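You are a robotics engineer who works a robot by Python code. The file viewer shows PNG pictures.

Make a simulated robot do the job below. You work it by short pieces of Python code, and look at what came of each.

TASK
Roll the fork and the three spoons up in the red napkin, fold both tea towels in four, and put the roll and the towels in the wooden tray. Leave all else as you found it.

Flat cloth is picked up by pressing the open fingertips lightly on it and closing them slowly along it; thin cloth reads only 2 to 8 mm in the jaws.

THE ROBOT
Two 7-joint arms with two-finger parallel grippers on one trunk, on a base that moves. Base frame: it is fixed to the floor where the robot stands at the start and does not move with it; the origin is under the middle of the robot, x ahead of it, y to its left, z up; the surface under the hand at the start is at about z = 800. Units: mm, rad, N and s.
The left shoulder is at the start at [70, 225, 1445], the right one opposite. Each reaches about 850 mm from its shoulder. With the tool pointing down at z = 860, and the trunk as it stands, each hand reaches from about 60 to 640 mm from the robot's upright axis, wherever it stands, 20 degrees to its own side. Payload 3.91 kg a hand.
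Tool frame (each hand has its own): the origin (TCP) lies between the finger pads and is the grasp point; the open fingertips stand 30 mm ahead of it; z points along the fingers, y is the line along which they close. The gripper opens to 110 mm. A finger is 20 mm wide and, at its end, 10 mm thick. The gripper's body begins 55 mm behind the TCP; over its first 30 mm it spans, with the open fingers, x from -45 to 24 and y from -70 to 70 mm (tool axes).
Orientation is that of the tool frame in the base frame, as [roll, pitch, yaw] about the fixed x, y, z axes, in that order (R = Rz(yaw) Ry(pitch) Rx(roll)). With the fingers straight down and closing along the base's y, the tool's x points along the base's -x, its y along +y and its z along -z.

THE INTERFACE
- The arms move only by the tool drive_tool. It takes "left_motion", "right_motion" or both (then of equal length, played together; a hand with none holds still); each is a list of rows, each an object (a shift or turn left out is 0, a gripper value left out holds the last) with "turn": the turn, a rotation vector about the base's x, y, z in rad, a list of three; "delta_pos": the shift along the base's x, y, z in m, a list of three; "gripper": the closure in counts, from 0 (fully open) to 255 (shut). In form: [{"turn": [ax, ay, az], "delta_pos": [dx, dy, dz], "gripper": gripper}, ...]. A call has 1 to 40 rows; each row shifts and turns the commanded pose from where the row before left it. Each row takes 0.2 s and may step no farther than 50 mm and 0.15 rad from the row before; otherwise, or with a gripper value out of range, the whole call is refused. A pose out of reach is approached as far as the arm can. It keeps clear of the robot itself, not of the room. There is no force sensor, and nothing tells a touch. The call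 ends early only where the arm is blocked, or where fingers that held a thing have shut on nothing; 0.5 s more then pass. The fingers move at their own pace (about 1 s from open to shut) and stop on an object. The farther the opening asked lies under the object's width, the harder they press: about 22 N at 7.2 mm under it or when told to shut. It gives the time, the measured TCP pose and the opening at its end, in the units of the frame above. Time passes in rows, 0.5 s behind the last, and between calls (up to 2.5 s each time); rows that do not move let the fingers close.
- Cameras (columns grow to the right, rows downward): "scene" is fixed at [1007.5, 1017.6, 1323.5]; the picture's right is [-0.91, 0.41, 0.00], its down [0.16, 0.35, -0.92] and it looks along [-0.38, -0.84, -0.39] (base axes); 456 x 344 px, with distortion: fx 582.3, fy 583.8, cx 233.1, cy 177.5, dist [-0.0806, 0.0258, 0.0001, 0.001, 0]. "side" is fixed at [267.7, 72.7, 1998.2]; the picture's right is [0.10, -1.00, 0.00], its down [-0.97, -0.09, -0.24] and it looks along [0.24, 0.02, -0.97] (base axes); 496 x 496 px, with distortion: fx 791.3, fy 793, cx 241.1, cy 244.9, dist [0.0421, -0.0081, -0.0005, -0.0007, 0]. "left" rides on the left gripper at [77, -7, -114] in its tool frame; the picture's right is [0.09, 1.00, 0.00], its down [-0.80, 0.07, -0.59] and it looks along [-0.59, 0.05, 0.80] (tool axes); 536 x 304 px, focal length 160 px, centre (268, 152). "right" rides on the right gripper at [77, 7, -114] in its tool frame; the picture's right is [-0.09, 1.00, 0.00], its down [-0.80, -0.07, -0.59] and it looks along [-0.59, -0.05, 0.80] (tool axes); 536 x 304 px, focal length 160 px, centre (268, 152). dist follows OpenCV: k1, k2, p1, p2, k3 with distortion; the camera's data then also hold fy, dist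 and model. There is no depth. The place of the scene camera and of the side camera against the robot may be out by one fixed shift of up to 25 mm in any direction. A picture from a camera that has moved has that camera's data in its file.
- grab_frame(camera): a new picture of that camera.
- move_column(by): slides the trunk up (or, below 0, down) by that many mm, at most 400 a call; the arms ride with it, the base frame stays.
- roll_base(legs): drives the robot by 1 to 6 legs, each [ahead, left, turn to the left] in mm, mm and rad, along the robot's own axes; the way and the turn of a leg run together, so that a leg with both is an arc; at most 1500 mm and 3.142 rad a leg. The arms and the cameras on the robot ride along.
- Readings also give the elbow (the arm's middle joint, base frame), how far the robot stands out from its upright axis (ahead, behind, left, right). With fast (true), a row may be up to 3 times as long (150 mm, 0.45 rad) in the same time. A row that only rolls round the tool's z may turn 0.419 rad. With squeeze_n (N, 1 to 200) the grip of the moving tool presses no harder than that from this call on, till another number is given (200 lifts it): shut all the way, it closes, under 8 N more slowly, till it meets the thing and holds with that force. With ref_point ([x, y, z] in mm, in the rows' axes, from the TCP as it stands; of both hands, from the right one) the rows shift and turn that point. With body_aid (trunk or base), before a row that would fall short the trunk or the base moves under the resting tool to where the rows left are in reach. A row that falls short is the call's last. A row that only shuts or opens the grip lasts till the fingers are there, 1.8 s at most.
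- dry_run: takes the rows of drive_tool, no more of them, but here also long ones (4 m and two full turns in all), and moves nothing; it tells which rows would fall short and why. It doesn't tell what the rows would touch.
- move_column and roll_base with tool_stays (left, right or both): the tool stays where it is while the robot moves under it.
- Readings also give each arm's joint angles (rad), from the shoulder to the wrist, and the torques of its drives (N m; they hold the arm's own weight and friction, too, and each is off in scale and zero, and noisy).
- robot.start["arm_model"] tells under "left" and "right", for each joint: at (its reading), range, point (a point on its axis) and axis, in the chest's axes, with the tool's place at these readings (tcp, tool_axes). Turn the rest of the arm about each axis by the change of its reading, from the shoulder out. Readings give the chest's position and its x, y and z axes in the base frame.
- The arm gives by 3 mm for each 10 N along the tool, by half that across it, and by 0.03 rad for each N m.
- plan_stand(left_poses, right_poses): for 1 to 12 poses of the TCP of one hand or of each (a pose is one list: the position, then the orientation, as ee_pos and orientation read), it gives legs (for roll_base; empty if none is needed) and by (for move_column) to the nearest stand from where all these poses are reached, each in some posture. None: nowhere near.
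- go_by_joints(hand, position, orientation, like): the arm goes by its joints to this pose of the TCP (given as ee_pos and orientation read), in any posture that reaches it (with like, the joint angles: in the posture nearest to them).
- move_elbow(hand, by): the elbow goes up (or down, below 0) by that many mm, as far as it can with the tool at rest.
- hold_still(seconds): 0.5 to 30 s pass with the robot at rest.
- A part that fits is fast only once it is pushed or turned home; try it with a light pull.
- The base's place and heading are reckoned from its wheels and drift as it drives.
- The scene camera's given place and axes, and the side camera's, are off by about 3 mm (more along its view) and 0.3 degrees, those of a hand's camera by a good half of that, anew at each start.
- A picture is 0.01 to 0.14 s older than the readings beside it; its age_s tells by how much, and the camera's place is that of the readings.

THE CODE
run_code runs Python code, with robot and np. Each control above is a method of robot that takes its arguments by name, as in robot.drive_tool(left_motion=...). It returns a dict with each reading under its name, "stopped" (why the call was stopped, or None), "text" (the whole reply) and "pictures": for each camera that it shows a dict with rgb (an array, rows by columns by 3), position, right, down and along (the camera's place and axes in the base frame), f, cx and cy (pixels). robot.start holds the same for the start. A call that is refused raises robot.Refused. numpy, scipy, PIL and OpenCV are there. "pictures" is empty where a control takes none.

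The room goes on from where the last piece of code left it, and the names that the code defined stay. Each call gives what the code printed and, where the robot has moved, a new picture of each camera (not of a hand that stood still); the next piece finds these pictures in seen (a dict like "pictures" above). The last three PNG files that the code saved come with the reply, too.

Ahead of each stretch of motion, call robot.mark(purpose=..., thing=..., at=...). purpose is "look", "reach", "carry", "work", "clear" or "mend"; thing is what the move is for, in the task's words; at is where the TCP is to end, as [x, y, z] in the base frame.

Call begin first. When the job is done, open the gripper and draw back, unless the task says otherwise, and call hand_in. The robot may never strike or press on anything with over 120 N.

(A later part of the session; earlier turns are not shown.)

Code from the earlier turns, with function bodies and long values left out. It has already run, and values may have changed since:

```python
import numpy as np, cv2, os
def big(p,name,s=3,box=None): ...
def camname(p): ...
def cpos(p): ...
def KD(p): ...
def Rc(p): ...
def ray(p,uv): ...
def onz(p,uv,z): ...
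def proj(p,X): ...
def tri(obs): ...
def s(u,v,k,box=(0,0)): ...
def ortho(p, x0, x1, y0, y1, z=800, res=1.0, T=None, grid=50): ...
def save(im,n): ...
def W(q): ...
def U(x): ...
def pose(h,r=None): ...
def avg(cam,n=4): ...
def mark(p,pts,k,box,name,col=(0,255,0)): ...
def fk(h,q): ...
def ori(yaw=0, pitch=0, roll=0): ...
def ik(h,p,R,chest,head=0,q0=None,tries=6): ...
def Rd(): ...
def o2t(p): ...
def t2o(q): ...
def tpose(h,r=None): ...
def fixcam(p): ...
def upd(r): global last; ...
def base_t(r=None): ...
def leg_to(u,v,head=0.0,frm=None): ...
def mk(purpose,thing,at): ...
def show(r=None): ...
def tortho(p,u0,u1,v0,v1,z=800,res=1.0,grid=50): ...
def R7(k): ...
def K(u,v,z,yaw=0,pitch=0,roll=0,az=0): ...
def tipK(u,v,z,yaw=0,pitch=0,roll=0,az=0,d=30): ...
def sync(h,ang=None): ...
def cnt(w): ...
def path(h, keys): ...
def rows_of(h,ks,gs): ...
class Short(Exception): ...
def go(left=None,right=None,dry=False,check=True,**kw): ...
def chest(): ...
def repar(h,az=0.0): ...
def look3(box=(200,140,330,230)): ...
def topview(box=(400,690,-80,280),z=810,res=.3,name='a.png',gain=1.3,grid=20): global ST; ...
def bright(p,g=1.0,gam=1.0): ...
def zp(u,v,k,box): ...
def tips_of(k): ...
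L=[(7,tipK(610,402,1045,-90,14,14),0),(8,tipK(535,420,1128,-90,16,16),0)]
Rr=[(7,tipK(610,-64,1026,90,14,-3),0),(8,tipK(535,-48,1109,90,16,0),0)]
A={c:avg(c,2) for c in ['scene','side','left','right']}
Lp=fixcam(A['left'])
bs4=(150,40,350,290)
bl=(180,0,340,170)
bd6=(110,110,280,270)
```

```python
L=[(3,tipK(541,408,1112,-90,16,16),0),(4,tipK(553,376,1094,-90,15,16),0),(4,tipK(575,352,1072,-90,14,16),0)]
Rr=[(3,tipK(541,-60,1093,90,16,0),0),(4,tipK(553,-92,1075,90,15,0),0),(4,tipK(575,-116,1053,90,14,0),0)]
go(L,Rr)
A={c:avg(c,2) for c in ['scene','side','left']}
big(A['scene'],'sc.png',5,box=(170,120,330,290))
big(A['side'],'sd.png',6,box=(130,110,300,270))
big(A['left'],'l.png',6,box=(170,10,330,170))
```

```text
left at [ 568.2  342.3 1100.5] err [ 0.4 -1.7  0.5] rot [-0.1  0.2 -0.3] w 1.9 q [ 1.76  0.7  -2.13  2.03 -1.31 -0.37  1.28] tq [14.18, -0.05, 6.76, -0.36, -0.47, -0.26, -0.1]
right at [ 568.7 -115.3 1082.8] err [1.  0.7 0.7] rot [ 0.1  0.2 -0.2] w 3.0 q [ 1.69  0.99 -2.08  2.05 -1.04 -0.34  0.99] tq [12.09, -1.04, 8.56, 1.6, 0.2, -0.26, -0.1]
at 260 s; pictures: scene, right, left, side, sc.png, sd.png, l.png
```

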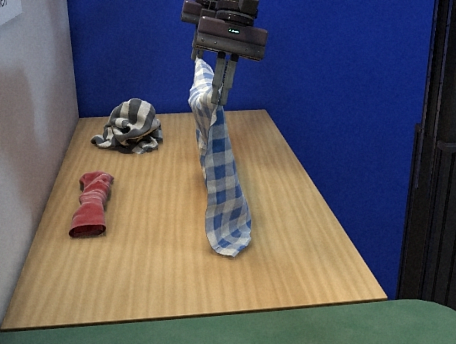

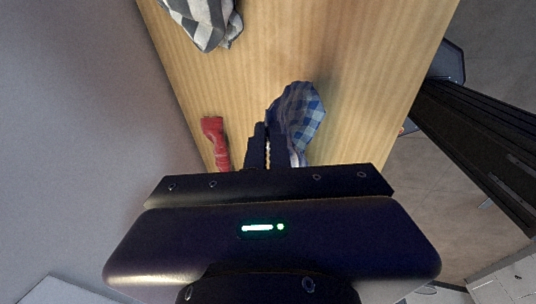

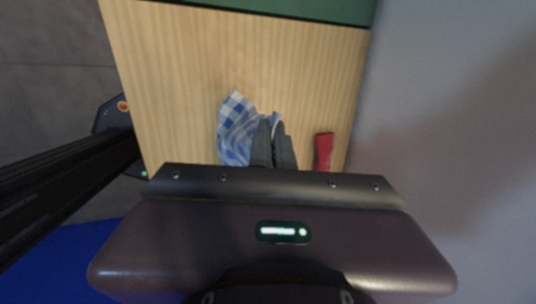

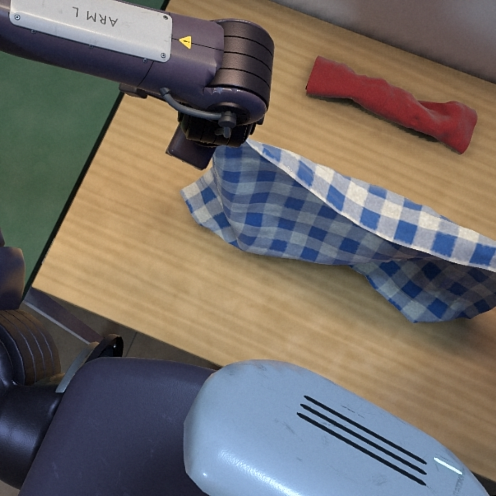

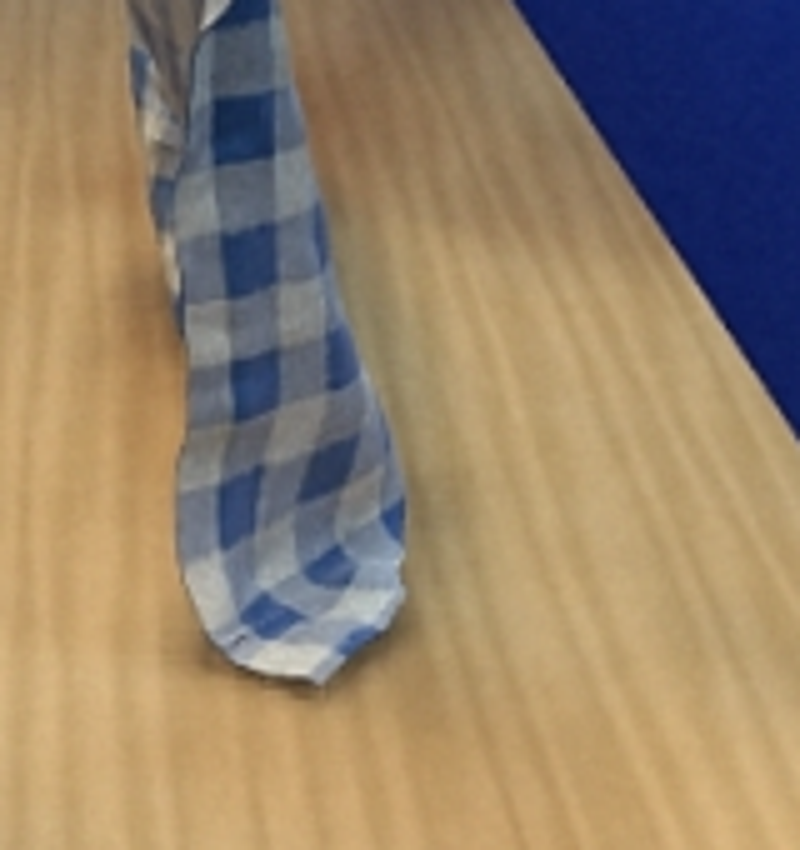

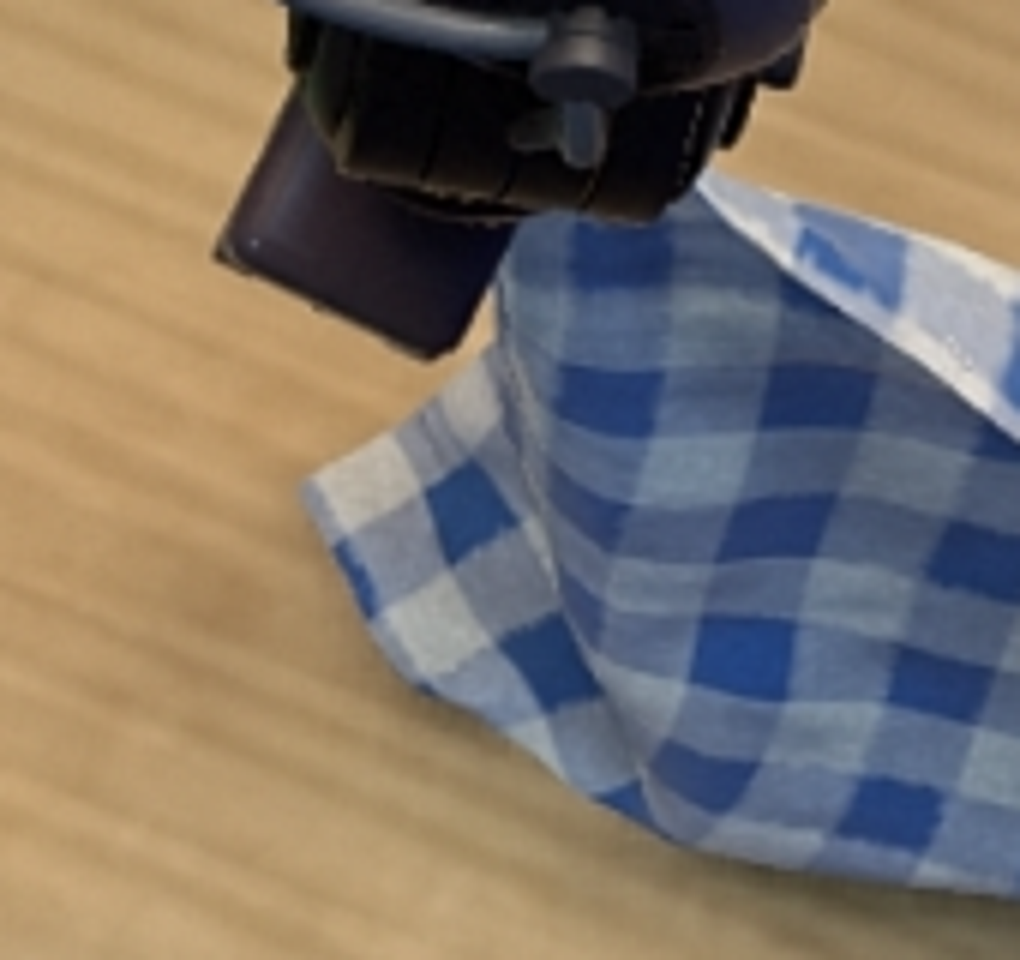

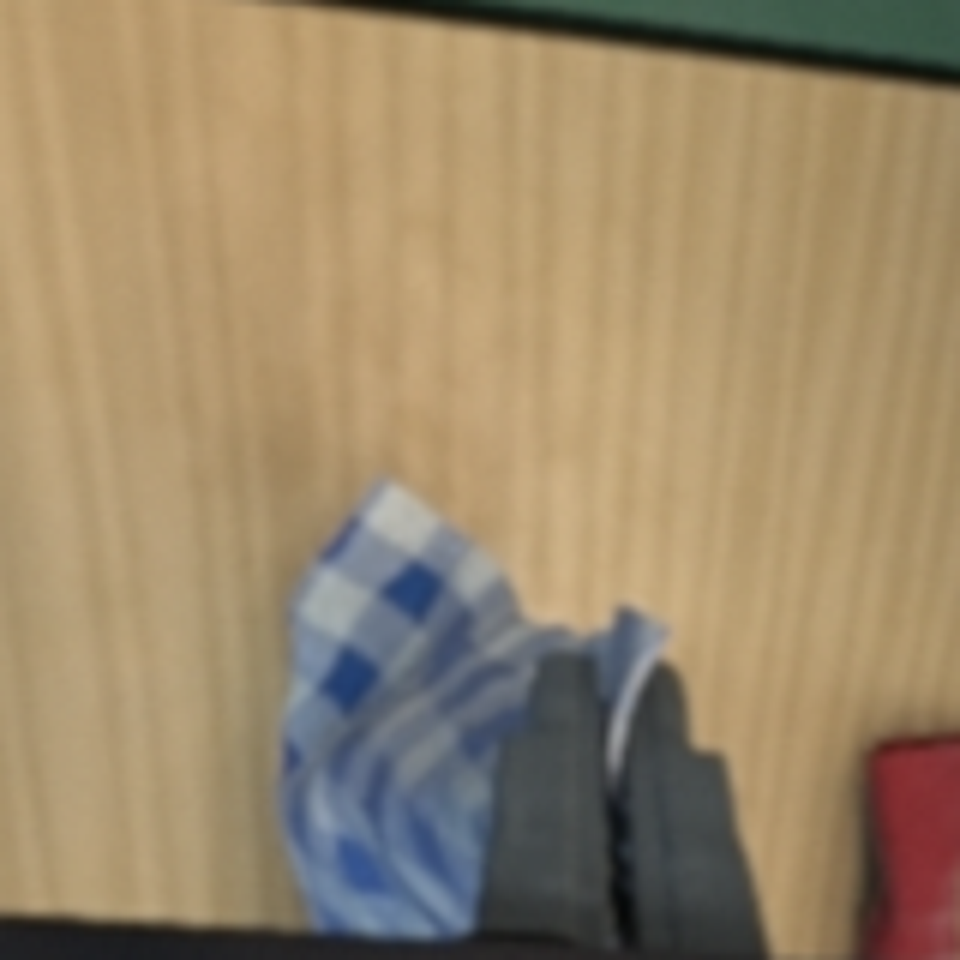

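```python
p=fixcam(avg('right',5))
big(bright(p,1.5,0.7),'r.png',8,box=(245,60,355,170))
big(bright(A['side'],1.2,0.8),'sd.png',6,box=(320,200,496,340))
```

```text
at 260 s; pictures: r.png, sd.png
```

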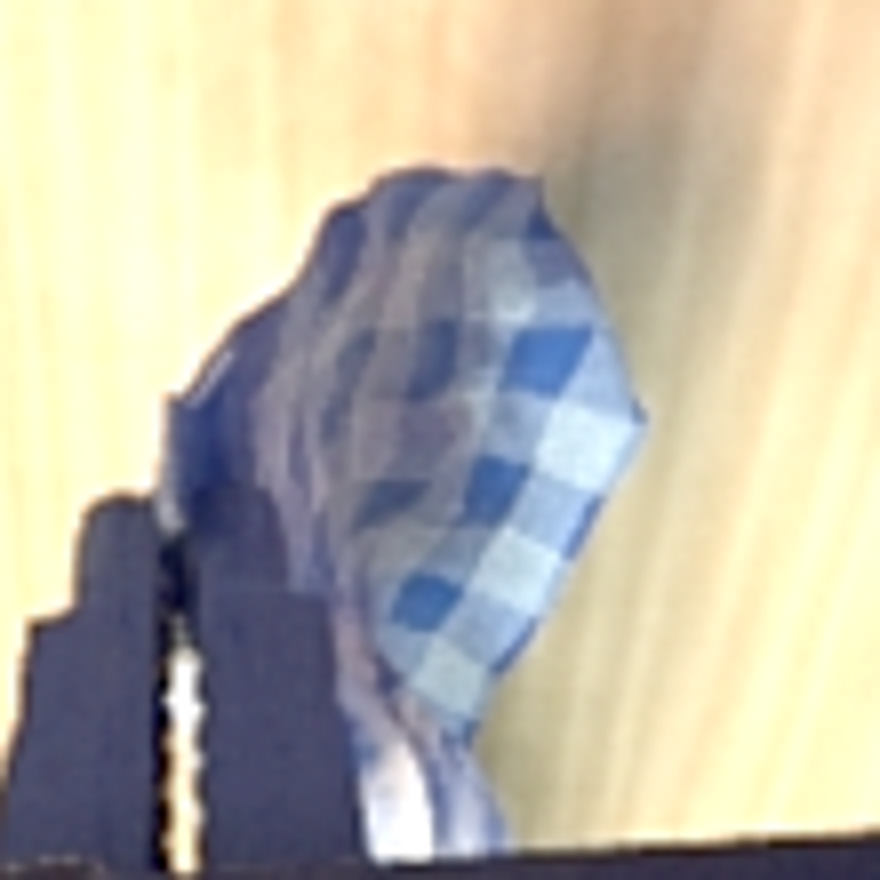

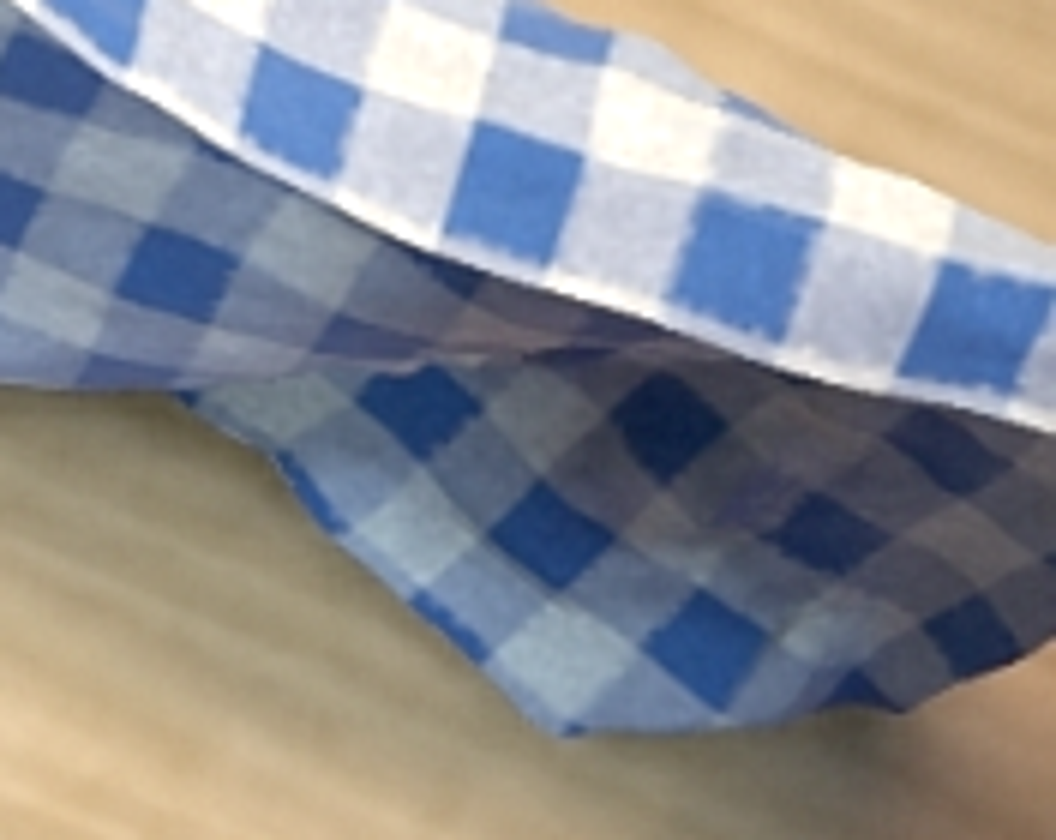

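```python
L=[(4,tipK(580,368,1084,-90,14,16),0),(4,tipK(586,392,1088,-90,14,16),0)]
Rr=[(4,tipK(572,-98,1088,90,15,0),0),(4,tipK(572,-73,1104,90,16,0),0)]
go(L,Rr)
A={c:avg(c,2) for c in ['scene','side','right']}
big(A['scene'],'sc.png',5,box=(170,100,330,290))
big(bright(A['side'],1.1,0.85),'sd.png',3,box=(130,110,496,340))
big(bright(A['right'],1.2,0.7),'r.png',8,box=(245,50,355,170))
```

```text
left at [ 578.3  383.6 1116.6] err [-0.5 -0.4  0.6] rot [-0.1  0.2 -0.2] w 1.9 q [ 1.83  0.83 -2.16  2.03 -1.29 -0.35  1.13] tq [13.24, -1.75, 7.01, -0.62, -0.26, -0.28, -0.16]
right at [ 563.6  -72.3 1133.1] err [-0.1  0.7  0.3] rot [-0.   0.1  0.2] w 3.0 q [ 1.78  0.89 -2.01  2.15 -1.17 -0.31  1.21] tq [12.16, -0.8, 8.22, 0.97, 0.33, -0.42, -0.14]
at 263 s; pictures: scene, right, left, side, sc.png, sd.png, r.png
```

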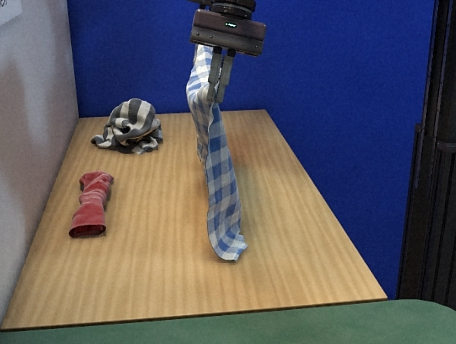

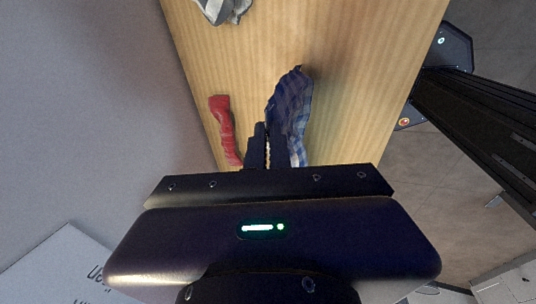

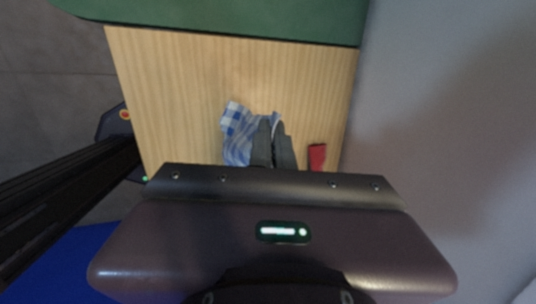

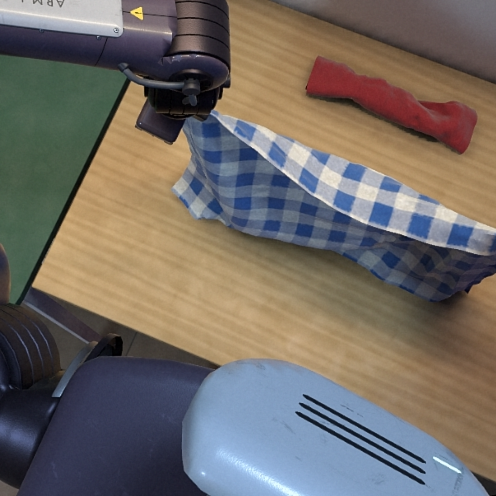

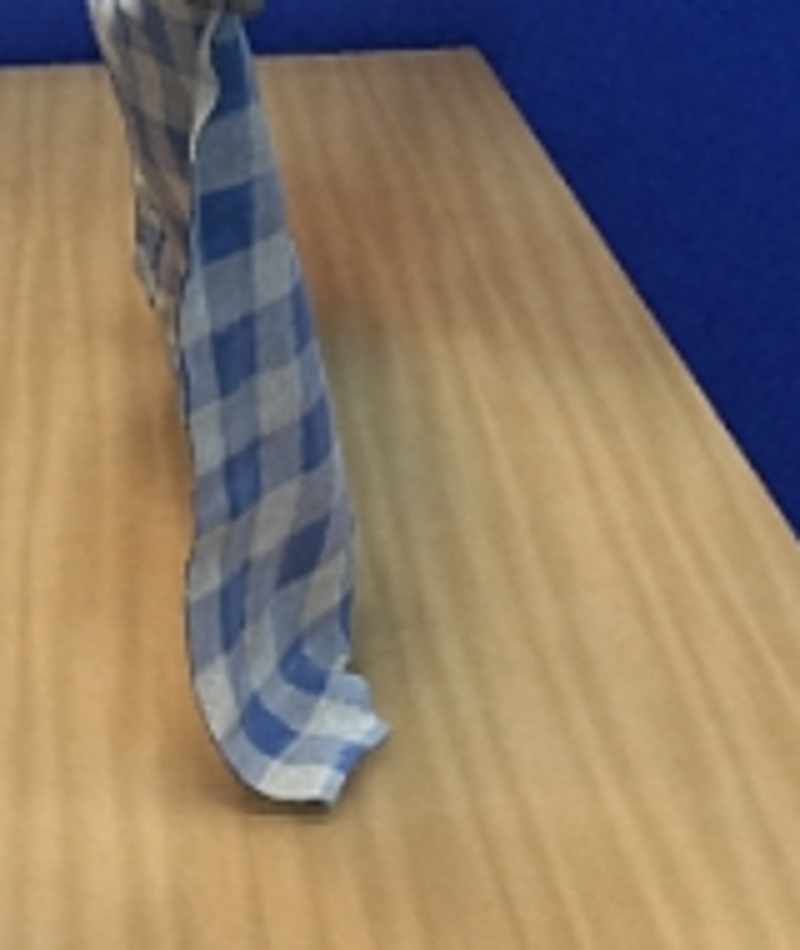

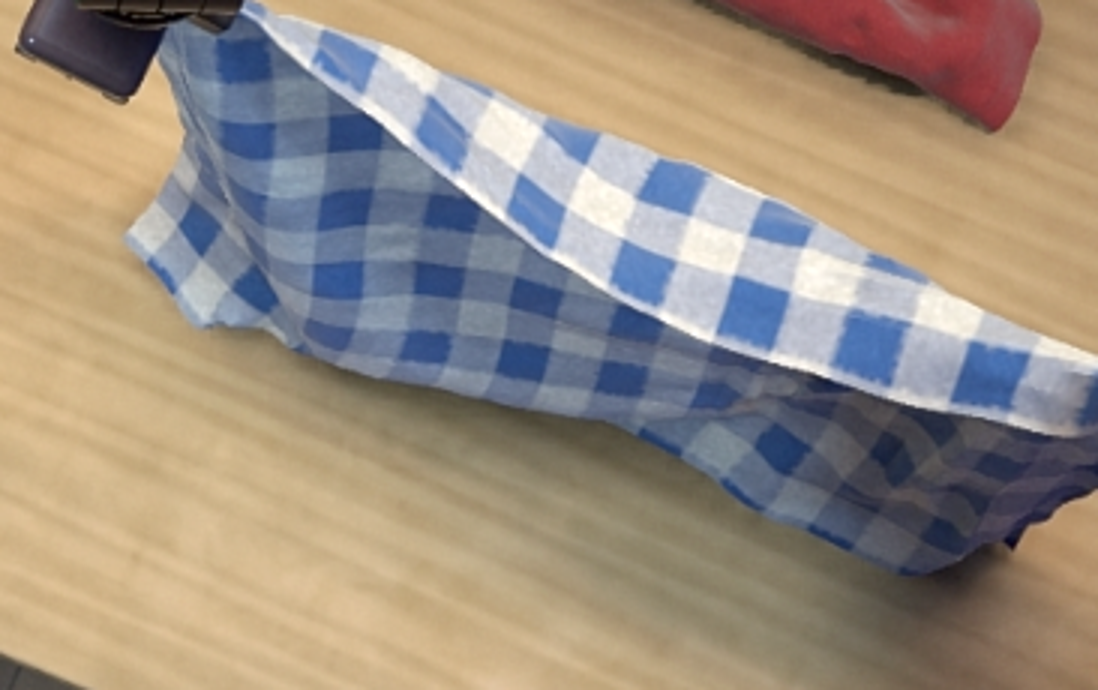

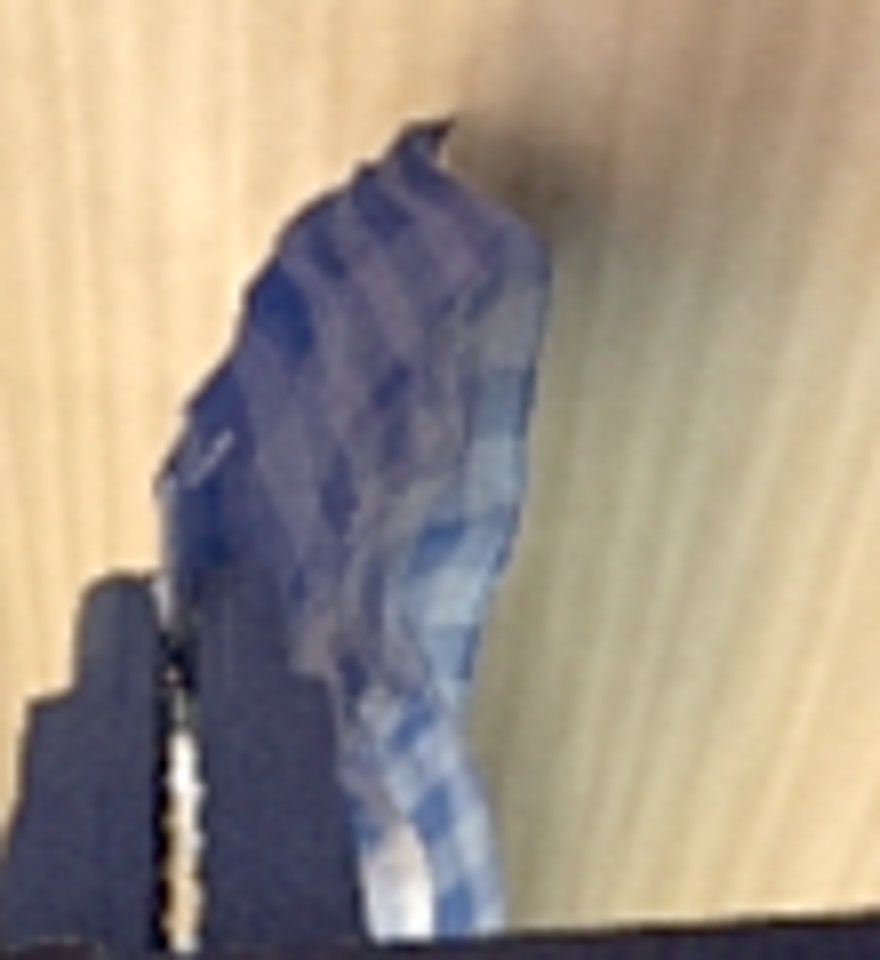

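```python
L=[(4,tipK(625,398,1086,-90,14,14),0),(6,tipK(690,403,1045,-90,14,12),0),(7,tipK(755,404,985,-90,14,10),0)]
Rr=[(4,tipK(618,-73,1090,90,15,0),0),(6,tipK(690,-69,1028,90,14,0),0),(7,tipK(755,-69,966,90,14,0),0)]
mk('work','blue tea towel',(748,399,1014))
go(L,Rr)
A={c:avg(c,3) for c in ['scene','side','left','right']}
big(A['scene'],'sc.png',4,box=(60,60,300,290))
topview(box=(450,850,-150,480),z=802,res=0.6,name='top.png',gain=1.15,grid=50)
```

```text
left at [ 747.8  398.  1013.4] err [ 0.1 -0.9 -0.3] rot [ 0.1 -0.2 -0.6] w 1.9 q [ 1.51  0.53 -2.12  1.16 -0.92 -0.12  0.66] tq [18.7, -0.14, 6.34, -2.12, 0.2, -0.42, -0.09]
right at [747.3 -68.2 994.5] err [-0.5  0.8 -0.6] rot [ 0.1 -0.1  0.1] w 3.0 q [ 1.46  0.41 -2.09  1.13 -0.83 -0.04  0.79] tq [18.96, 0.52, 7.72, -0.83, 0.31, -0.33, -0.04]
at 267 s; pictures: scene, right, left, side, sc.png, top.png
```

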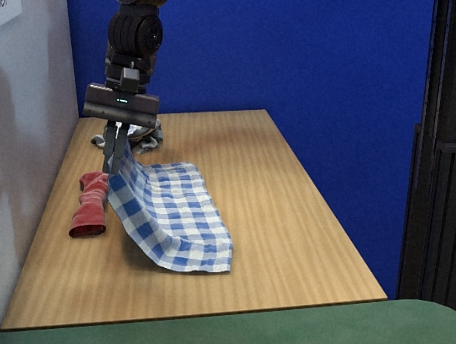

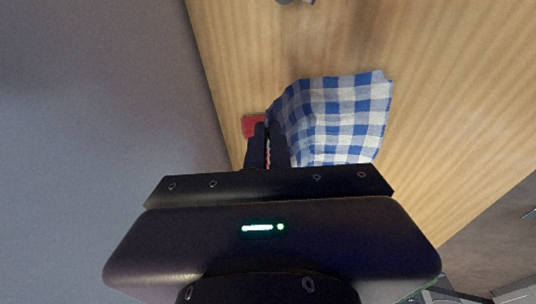

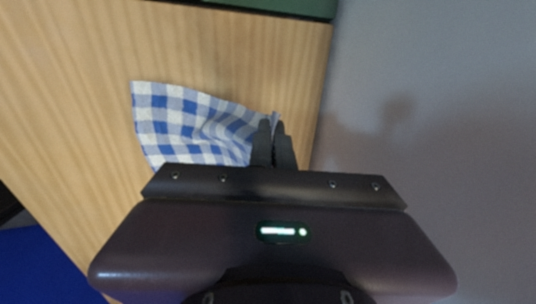

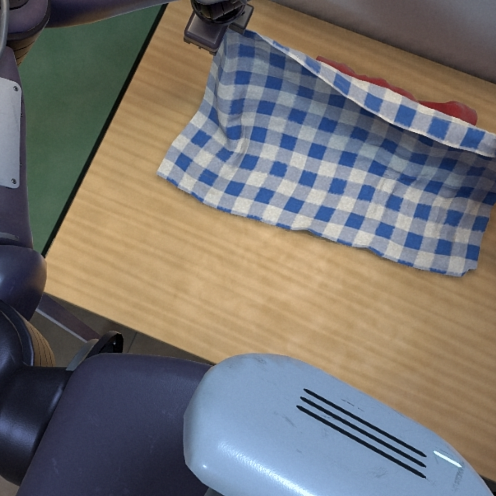

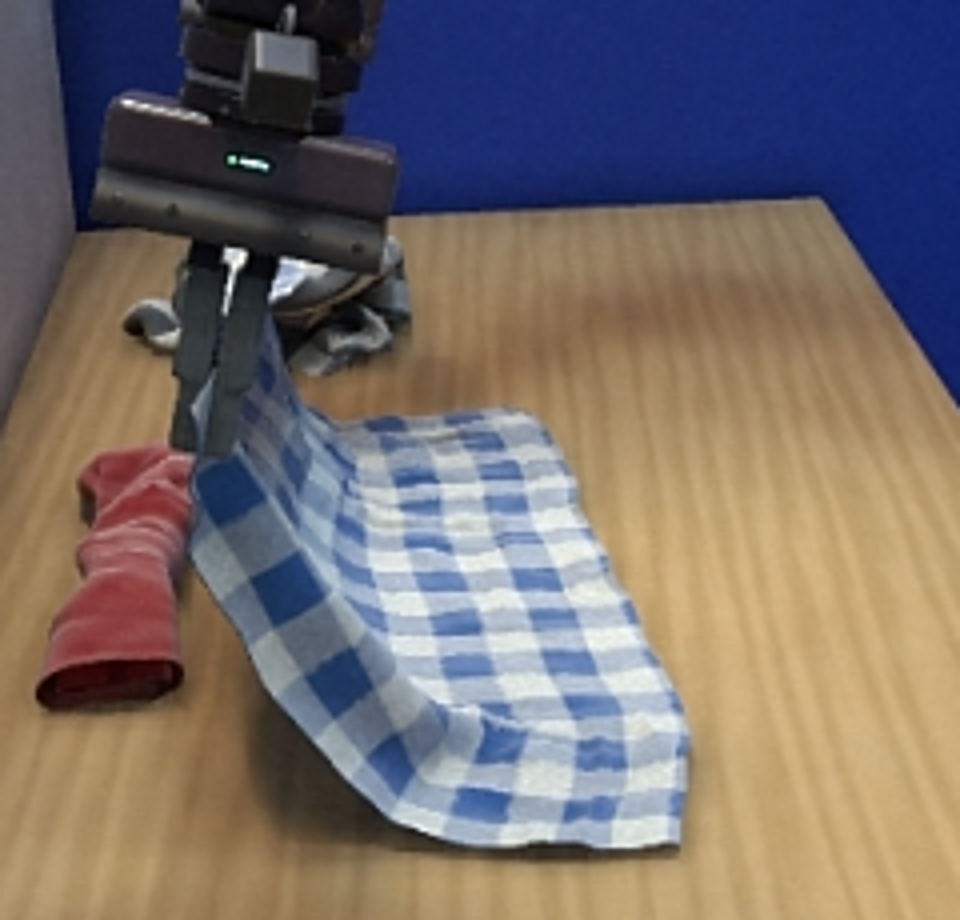

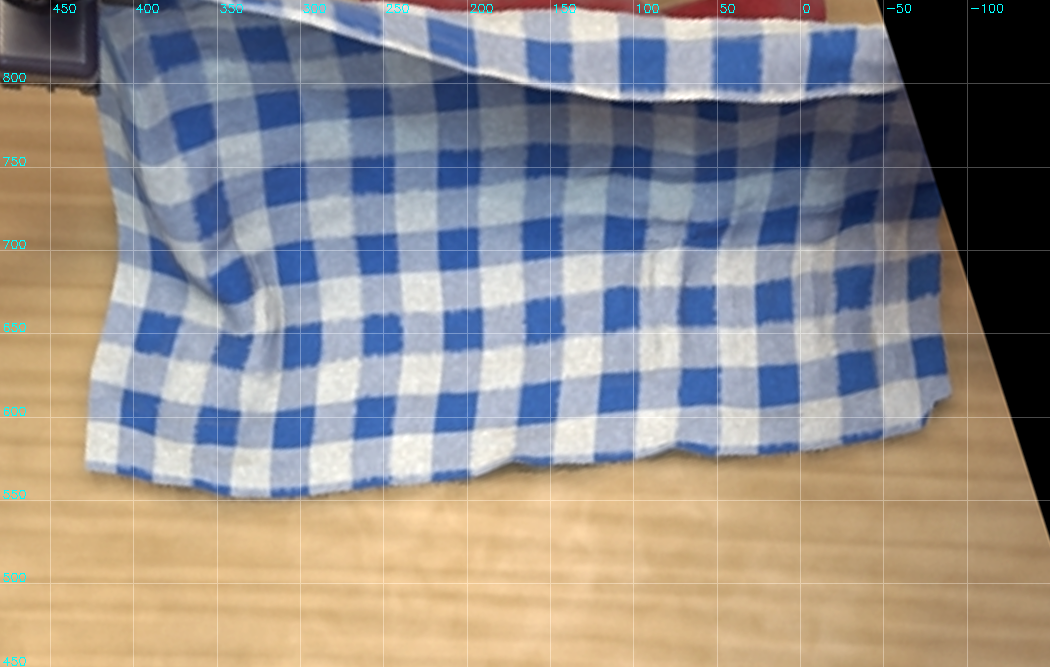

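```python
L=[(6,tipK(752,410,925,-90,14,10),0)]
Rr=[(6,tipK(768,-63,910,90,16,0),0)]
go(L,Rr)
A={c:avg(c,3) for c in ['scene','side','left','right']}
big(A['scene'],'sc.png',4,box=(60,60,300,290))
topview(box=(450,850,-150,480),z=802,res=0.6,name='top.png',gain=1.15,grid=50)
```

```text
left at [744.4 404.1 953.9] err [-0.3 -0.8  0.2] rot [ 0.1 -0.2 -0.6] w 1.9 q [ 1.37  0.47 -2.13  1.   -0.82 -0.12  0.62] tq [18.47, 1.19, 5.26, -2.16, 0.23, -0.38, -0.07]
right at [759.8 -62.2 938.6] err [ 0.1  0.8 -0.2] rot [ 0.2 -0.  -0. ] w 3.0 q [ 1.31  0.3  -2.1   0.9  -0.72 -0.03  0.74] tq [19.22, -0.25, 5.75, -2.0, 0.42, -0.13, -0.21]
at 269 s; pictures: scene, right, left, side, sc.png, top.png
```

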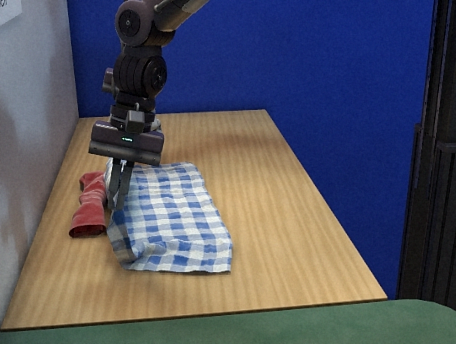

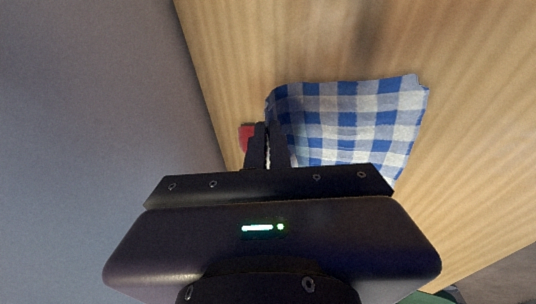

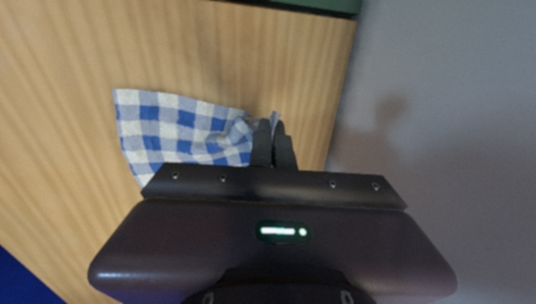

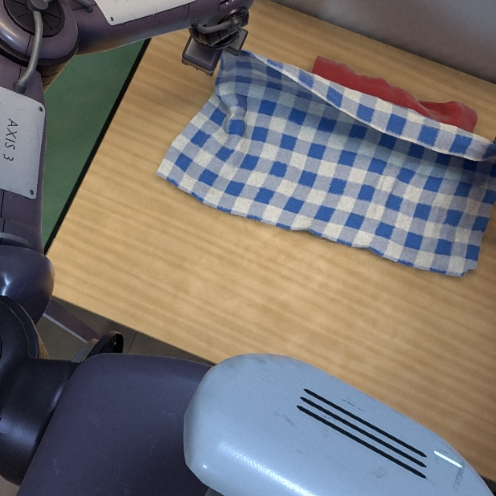

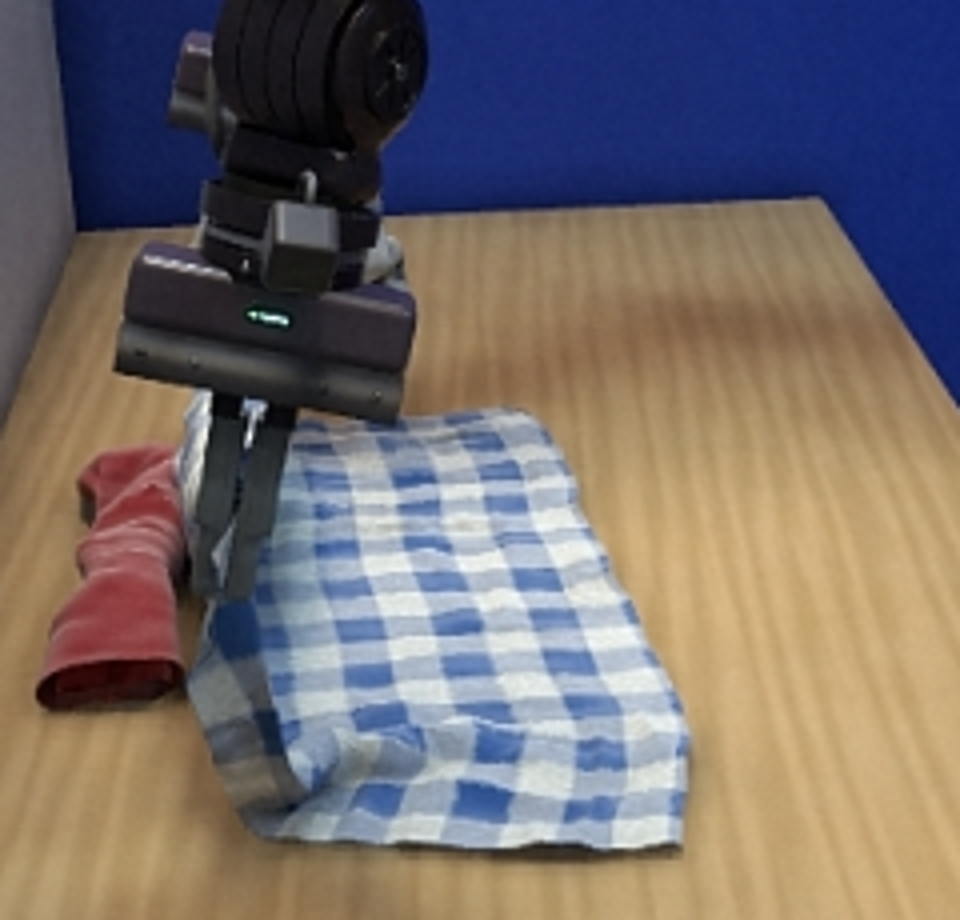

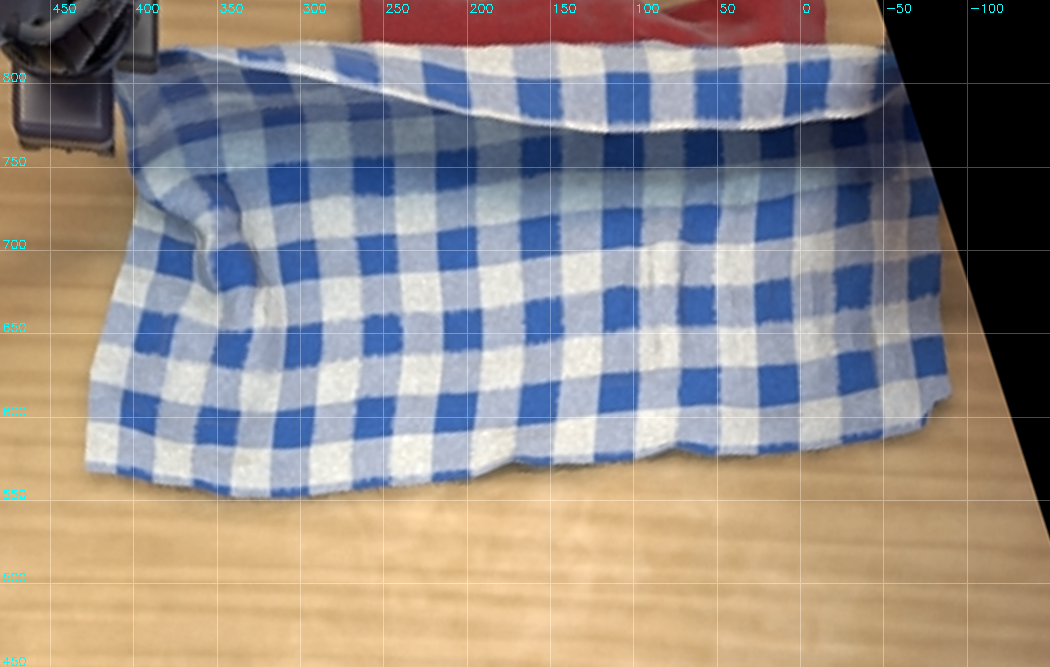

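```python
L=[(4,tipK(695,416,932,-90,20,10,3),0),(4,tipK(640,418,905,-90,26,8,4),0),(4,tipK(605,418,860,-90,31,6,5),0),(3,tipK(592,417,825,-90,33,5,5),0)]
Rr=[(4,tipK(728,-58,912,90,16,0,3),0),(4,tipK(685,-58,887,90,15,0,4),0),(4,tipK(655,-59,850,90,13,0,5),0),(3,tipK(641,-60,824,90,12,0,5),0)]
go(L,Rr)
A={c:avg(c,3) for c in ['scene','side','left','right']}
big(A['scene'],'sc.png',4,box=(60,90,300,300))
topview(box=(450,850,-150,480),z=805,res=0.6,name='top.png',gain=1.15,grid=50)
```

```text
left at [575.4 412.9 850.4] err [-0.5 -0.5  0.3] rot [ 0.2  0.1 -0.2] w 1.9 q [ 0.98  0.83 -2.16  1.49  0.01 -0.7   0.4 ] tq [11.67, 4.24, 4.54, 1.48, 0.72, -0.39, -0.07]
right at [633.8 -60.2 852.8] err [-1.   0.4 -0.5] rot [ 0.1 -0.2 -0.2] w 3.0 q [ 1.15  0.44 -2.13  1.17 -0.59 -0.24  0.7 ] tq [16.31, 0.92, 6.21, 1.27, 0.24, -0.26, -0.08]
at 273 s; pictures: scene, right, left, side, sc.png, top.png
```

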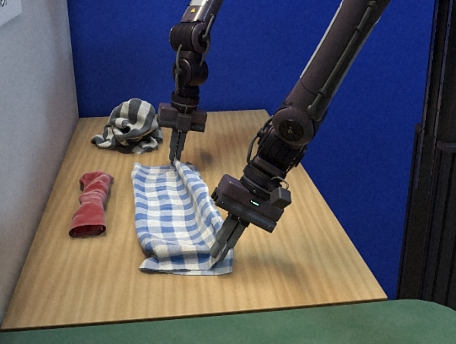

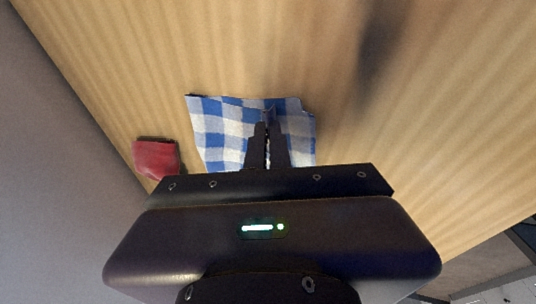

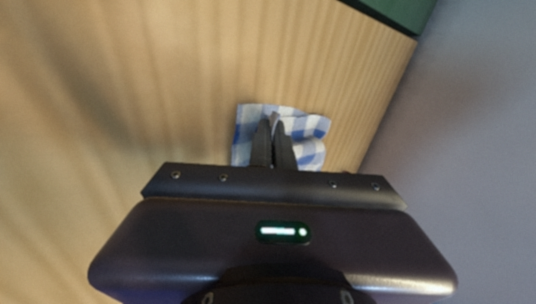

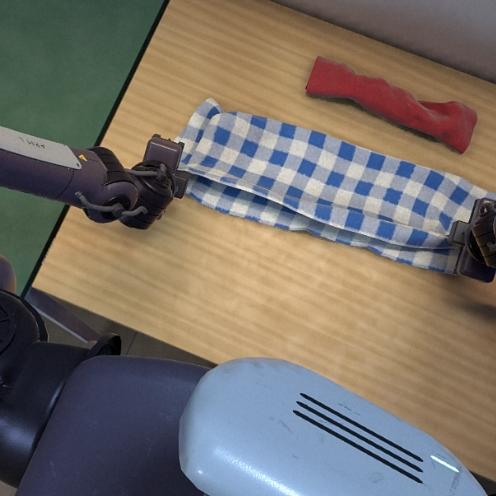

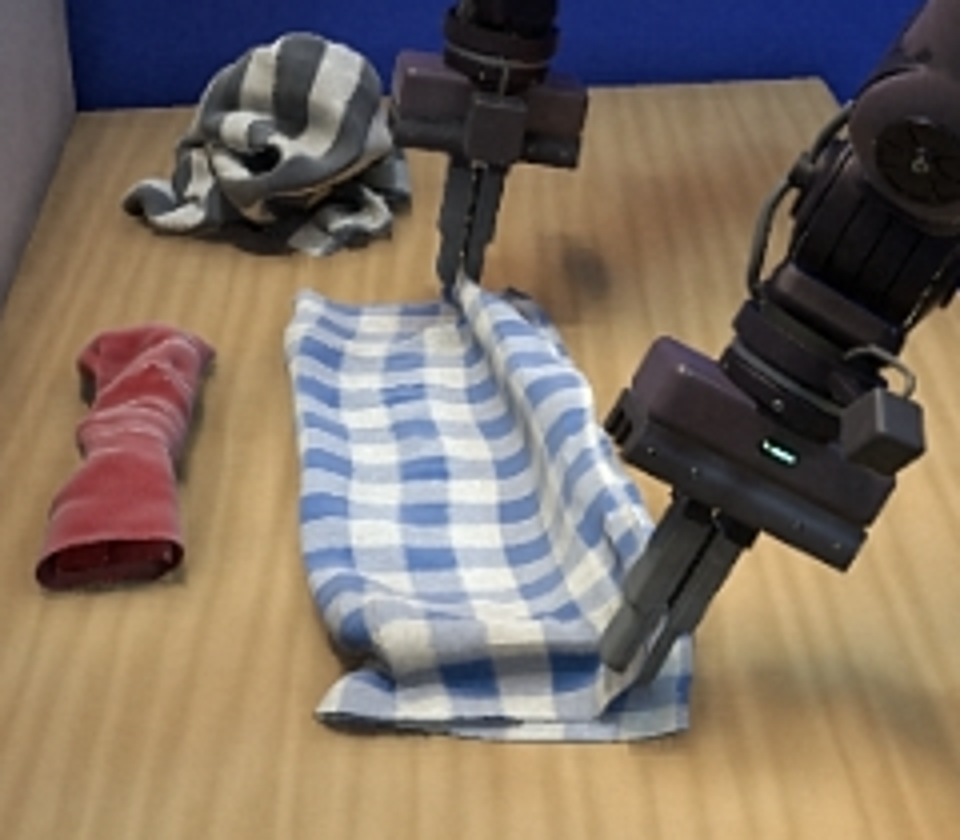

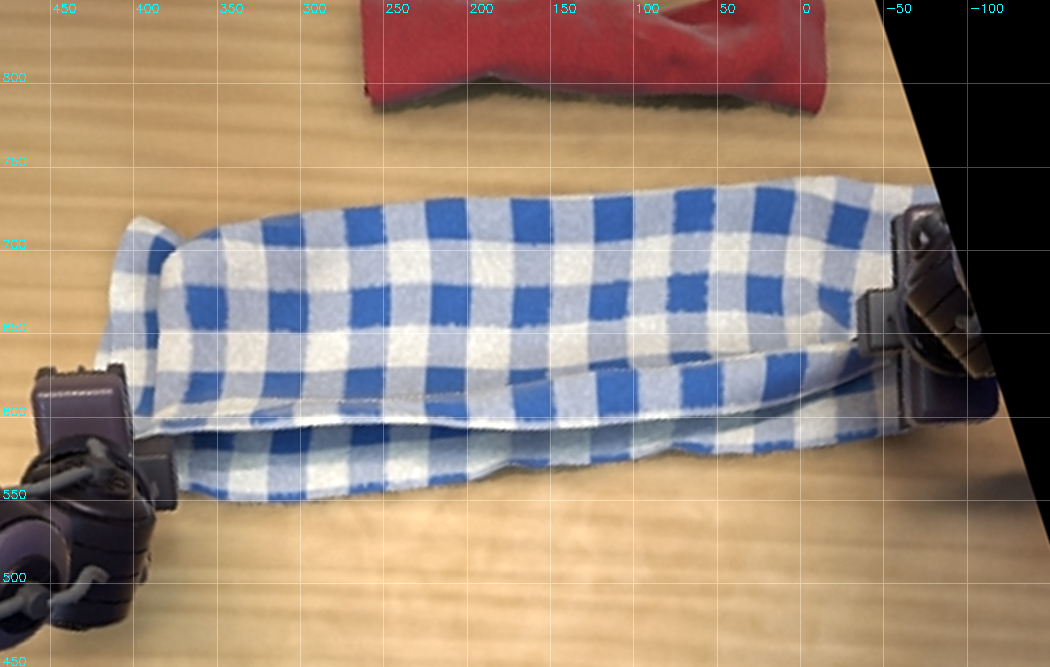

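```python
mk('clear','blue tea towel',(530,415,900))
L=[(2,tipK(589,417,817,-90,35,5,5),0),(4,None,20),(1,None,20),(3,tipK(558,418,821,-90,35,5,5),20),(3,tipK(530,410,850,-90,28,3,0),30),(3,tipK(520,385,905,-95,15,0,0),46)]
Rr=[(2,tipK(641,-60,812,90,8,0,5),0),(4,None,50),(1,None,50),(3,tipK(638,-60,835,90,8,0,5),50),(3,tipK(622,-50,870,85,8,0,5),50),(3,tipK(590,-25,905,75,6,0,0),50)]
go(L,Rr)
A={c:avg(c,4) for c in ['scene','side','left','right']}
big(A['scene'],'sc.png',4,box=(60,80,300,300))
topview(box=(450,850,-150,480),z=805,res=0.6,name='top.png',gain=1.15,grid=50)
big(A['scene'],'g.png',12,box=(85,90,175,160))
```

```text
left at [511.5 384.9 934.7] err [-0.7 -0.1  0.7] rot [-0.1 -0.3 -0. ] w 45.9 q [ 1.07  1.1  -1.93  1.88 -0.58 -0.59  0.44] tq [9.77, 3.42, 5.94, 2.29, 0.43, -0.12, -0.09]
right at [586.1 -23.3 935.1] err [-0.8  1.7  0.3] rot [ 0.  -0.1 -0. ] w 49.6 q [ 1.24  0.54 -1.96  1.51 -0.93 -0.34  1.2 ] tq [15.75, 0.57, 7.97, 2.4, 0.23, -0.01, -0.21]
at 277 s; pictures: scene, right, left, side, sc.png, top.png, g.png
```

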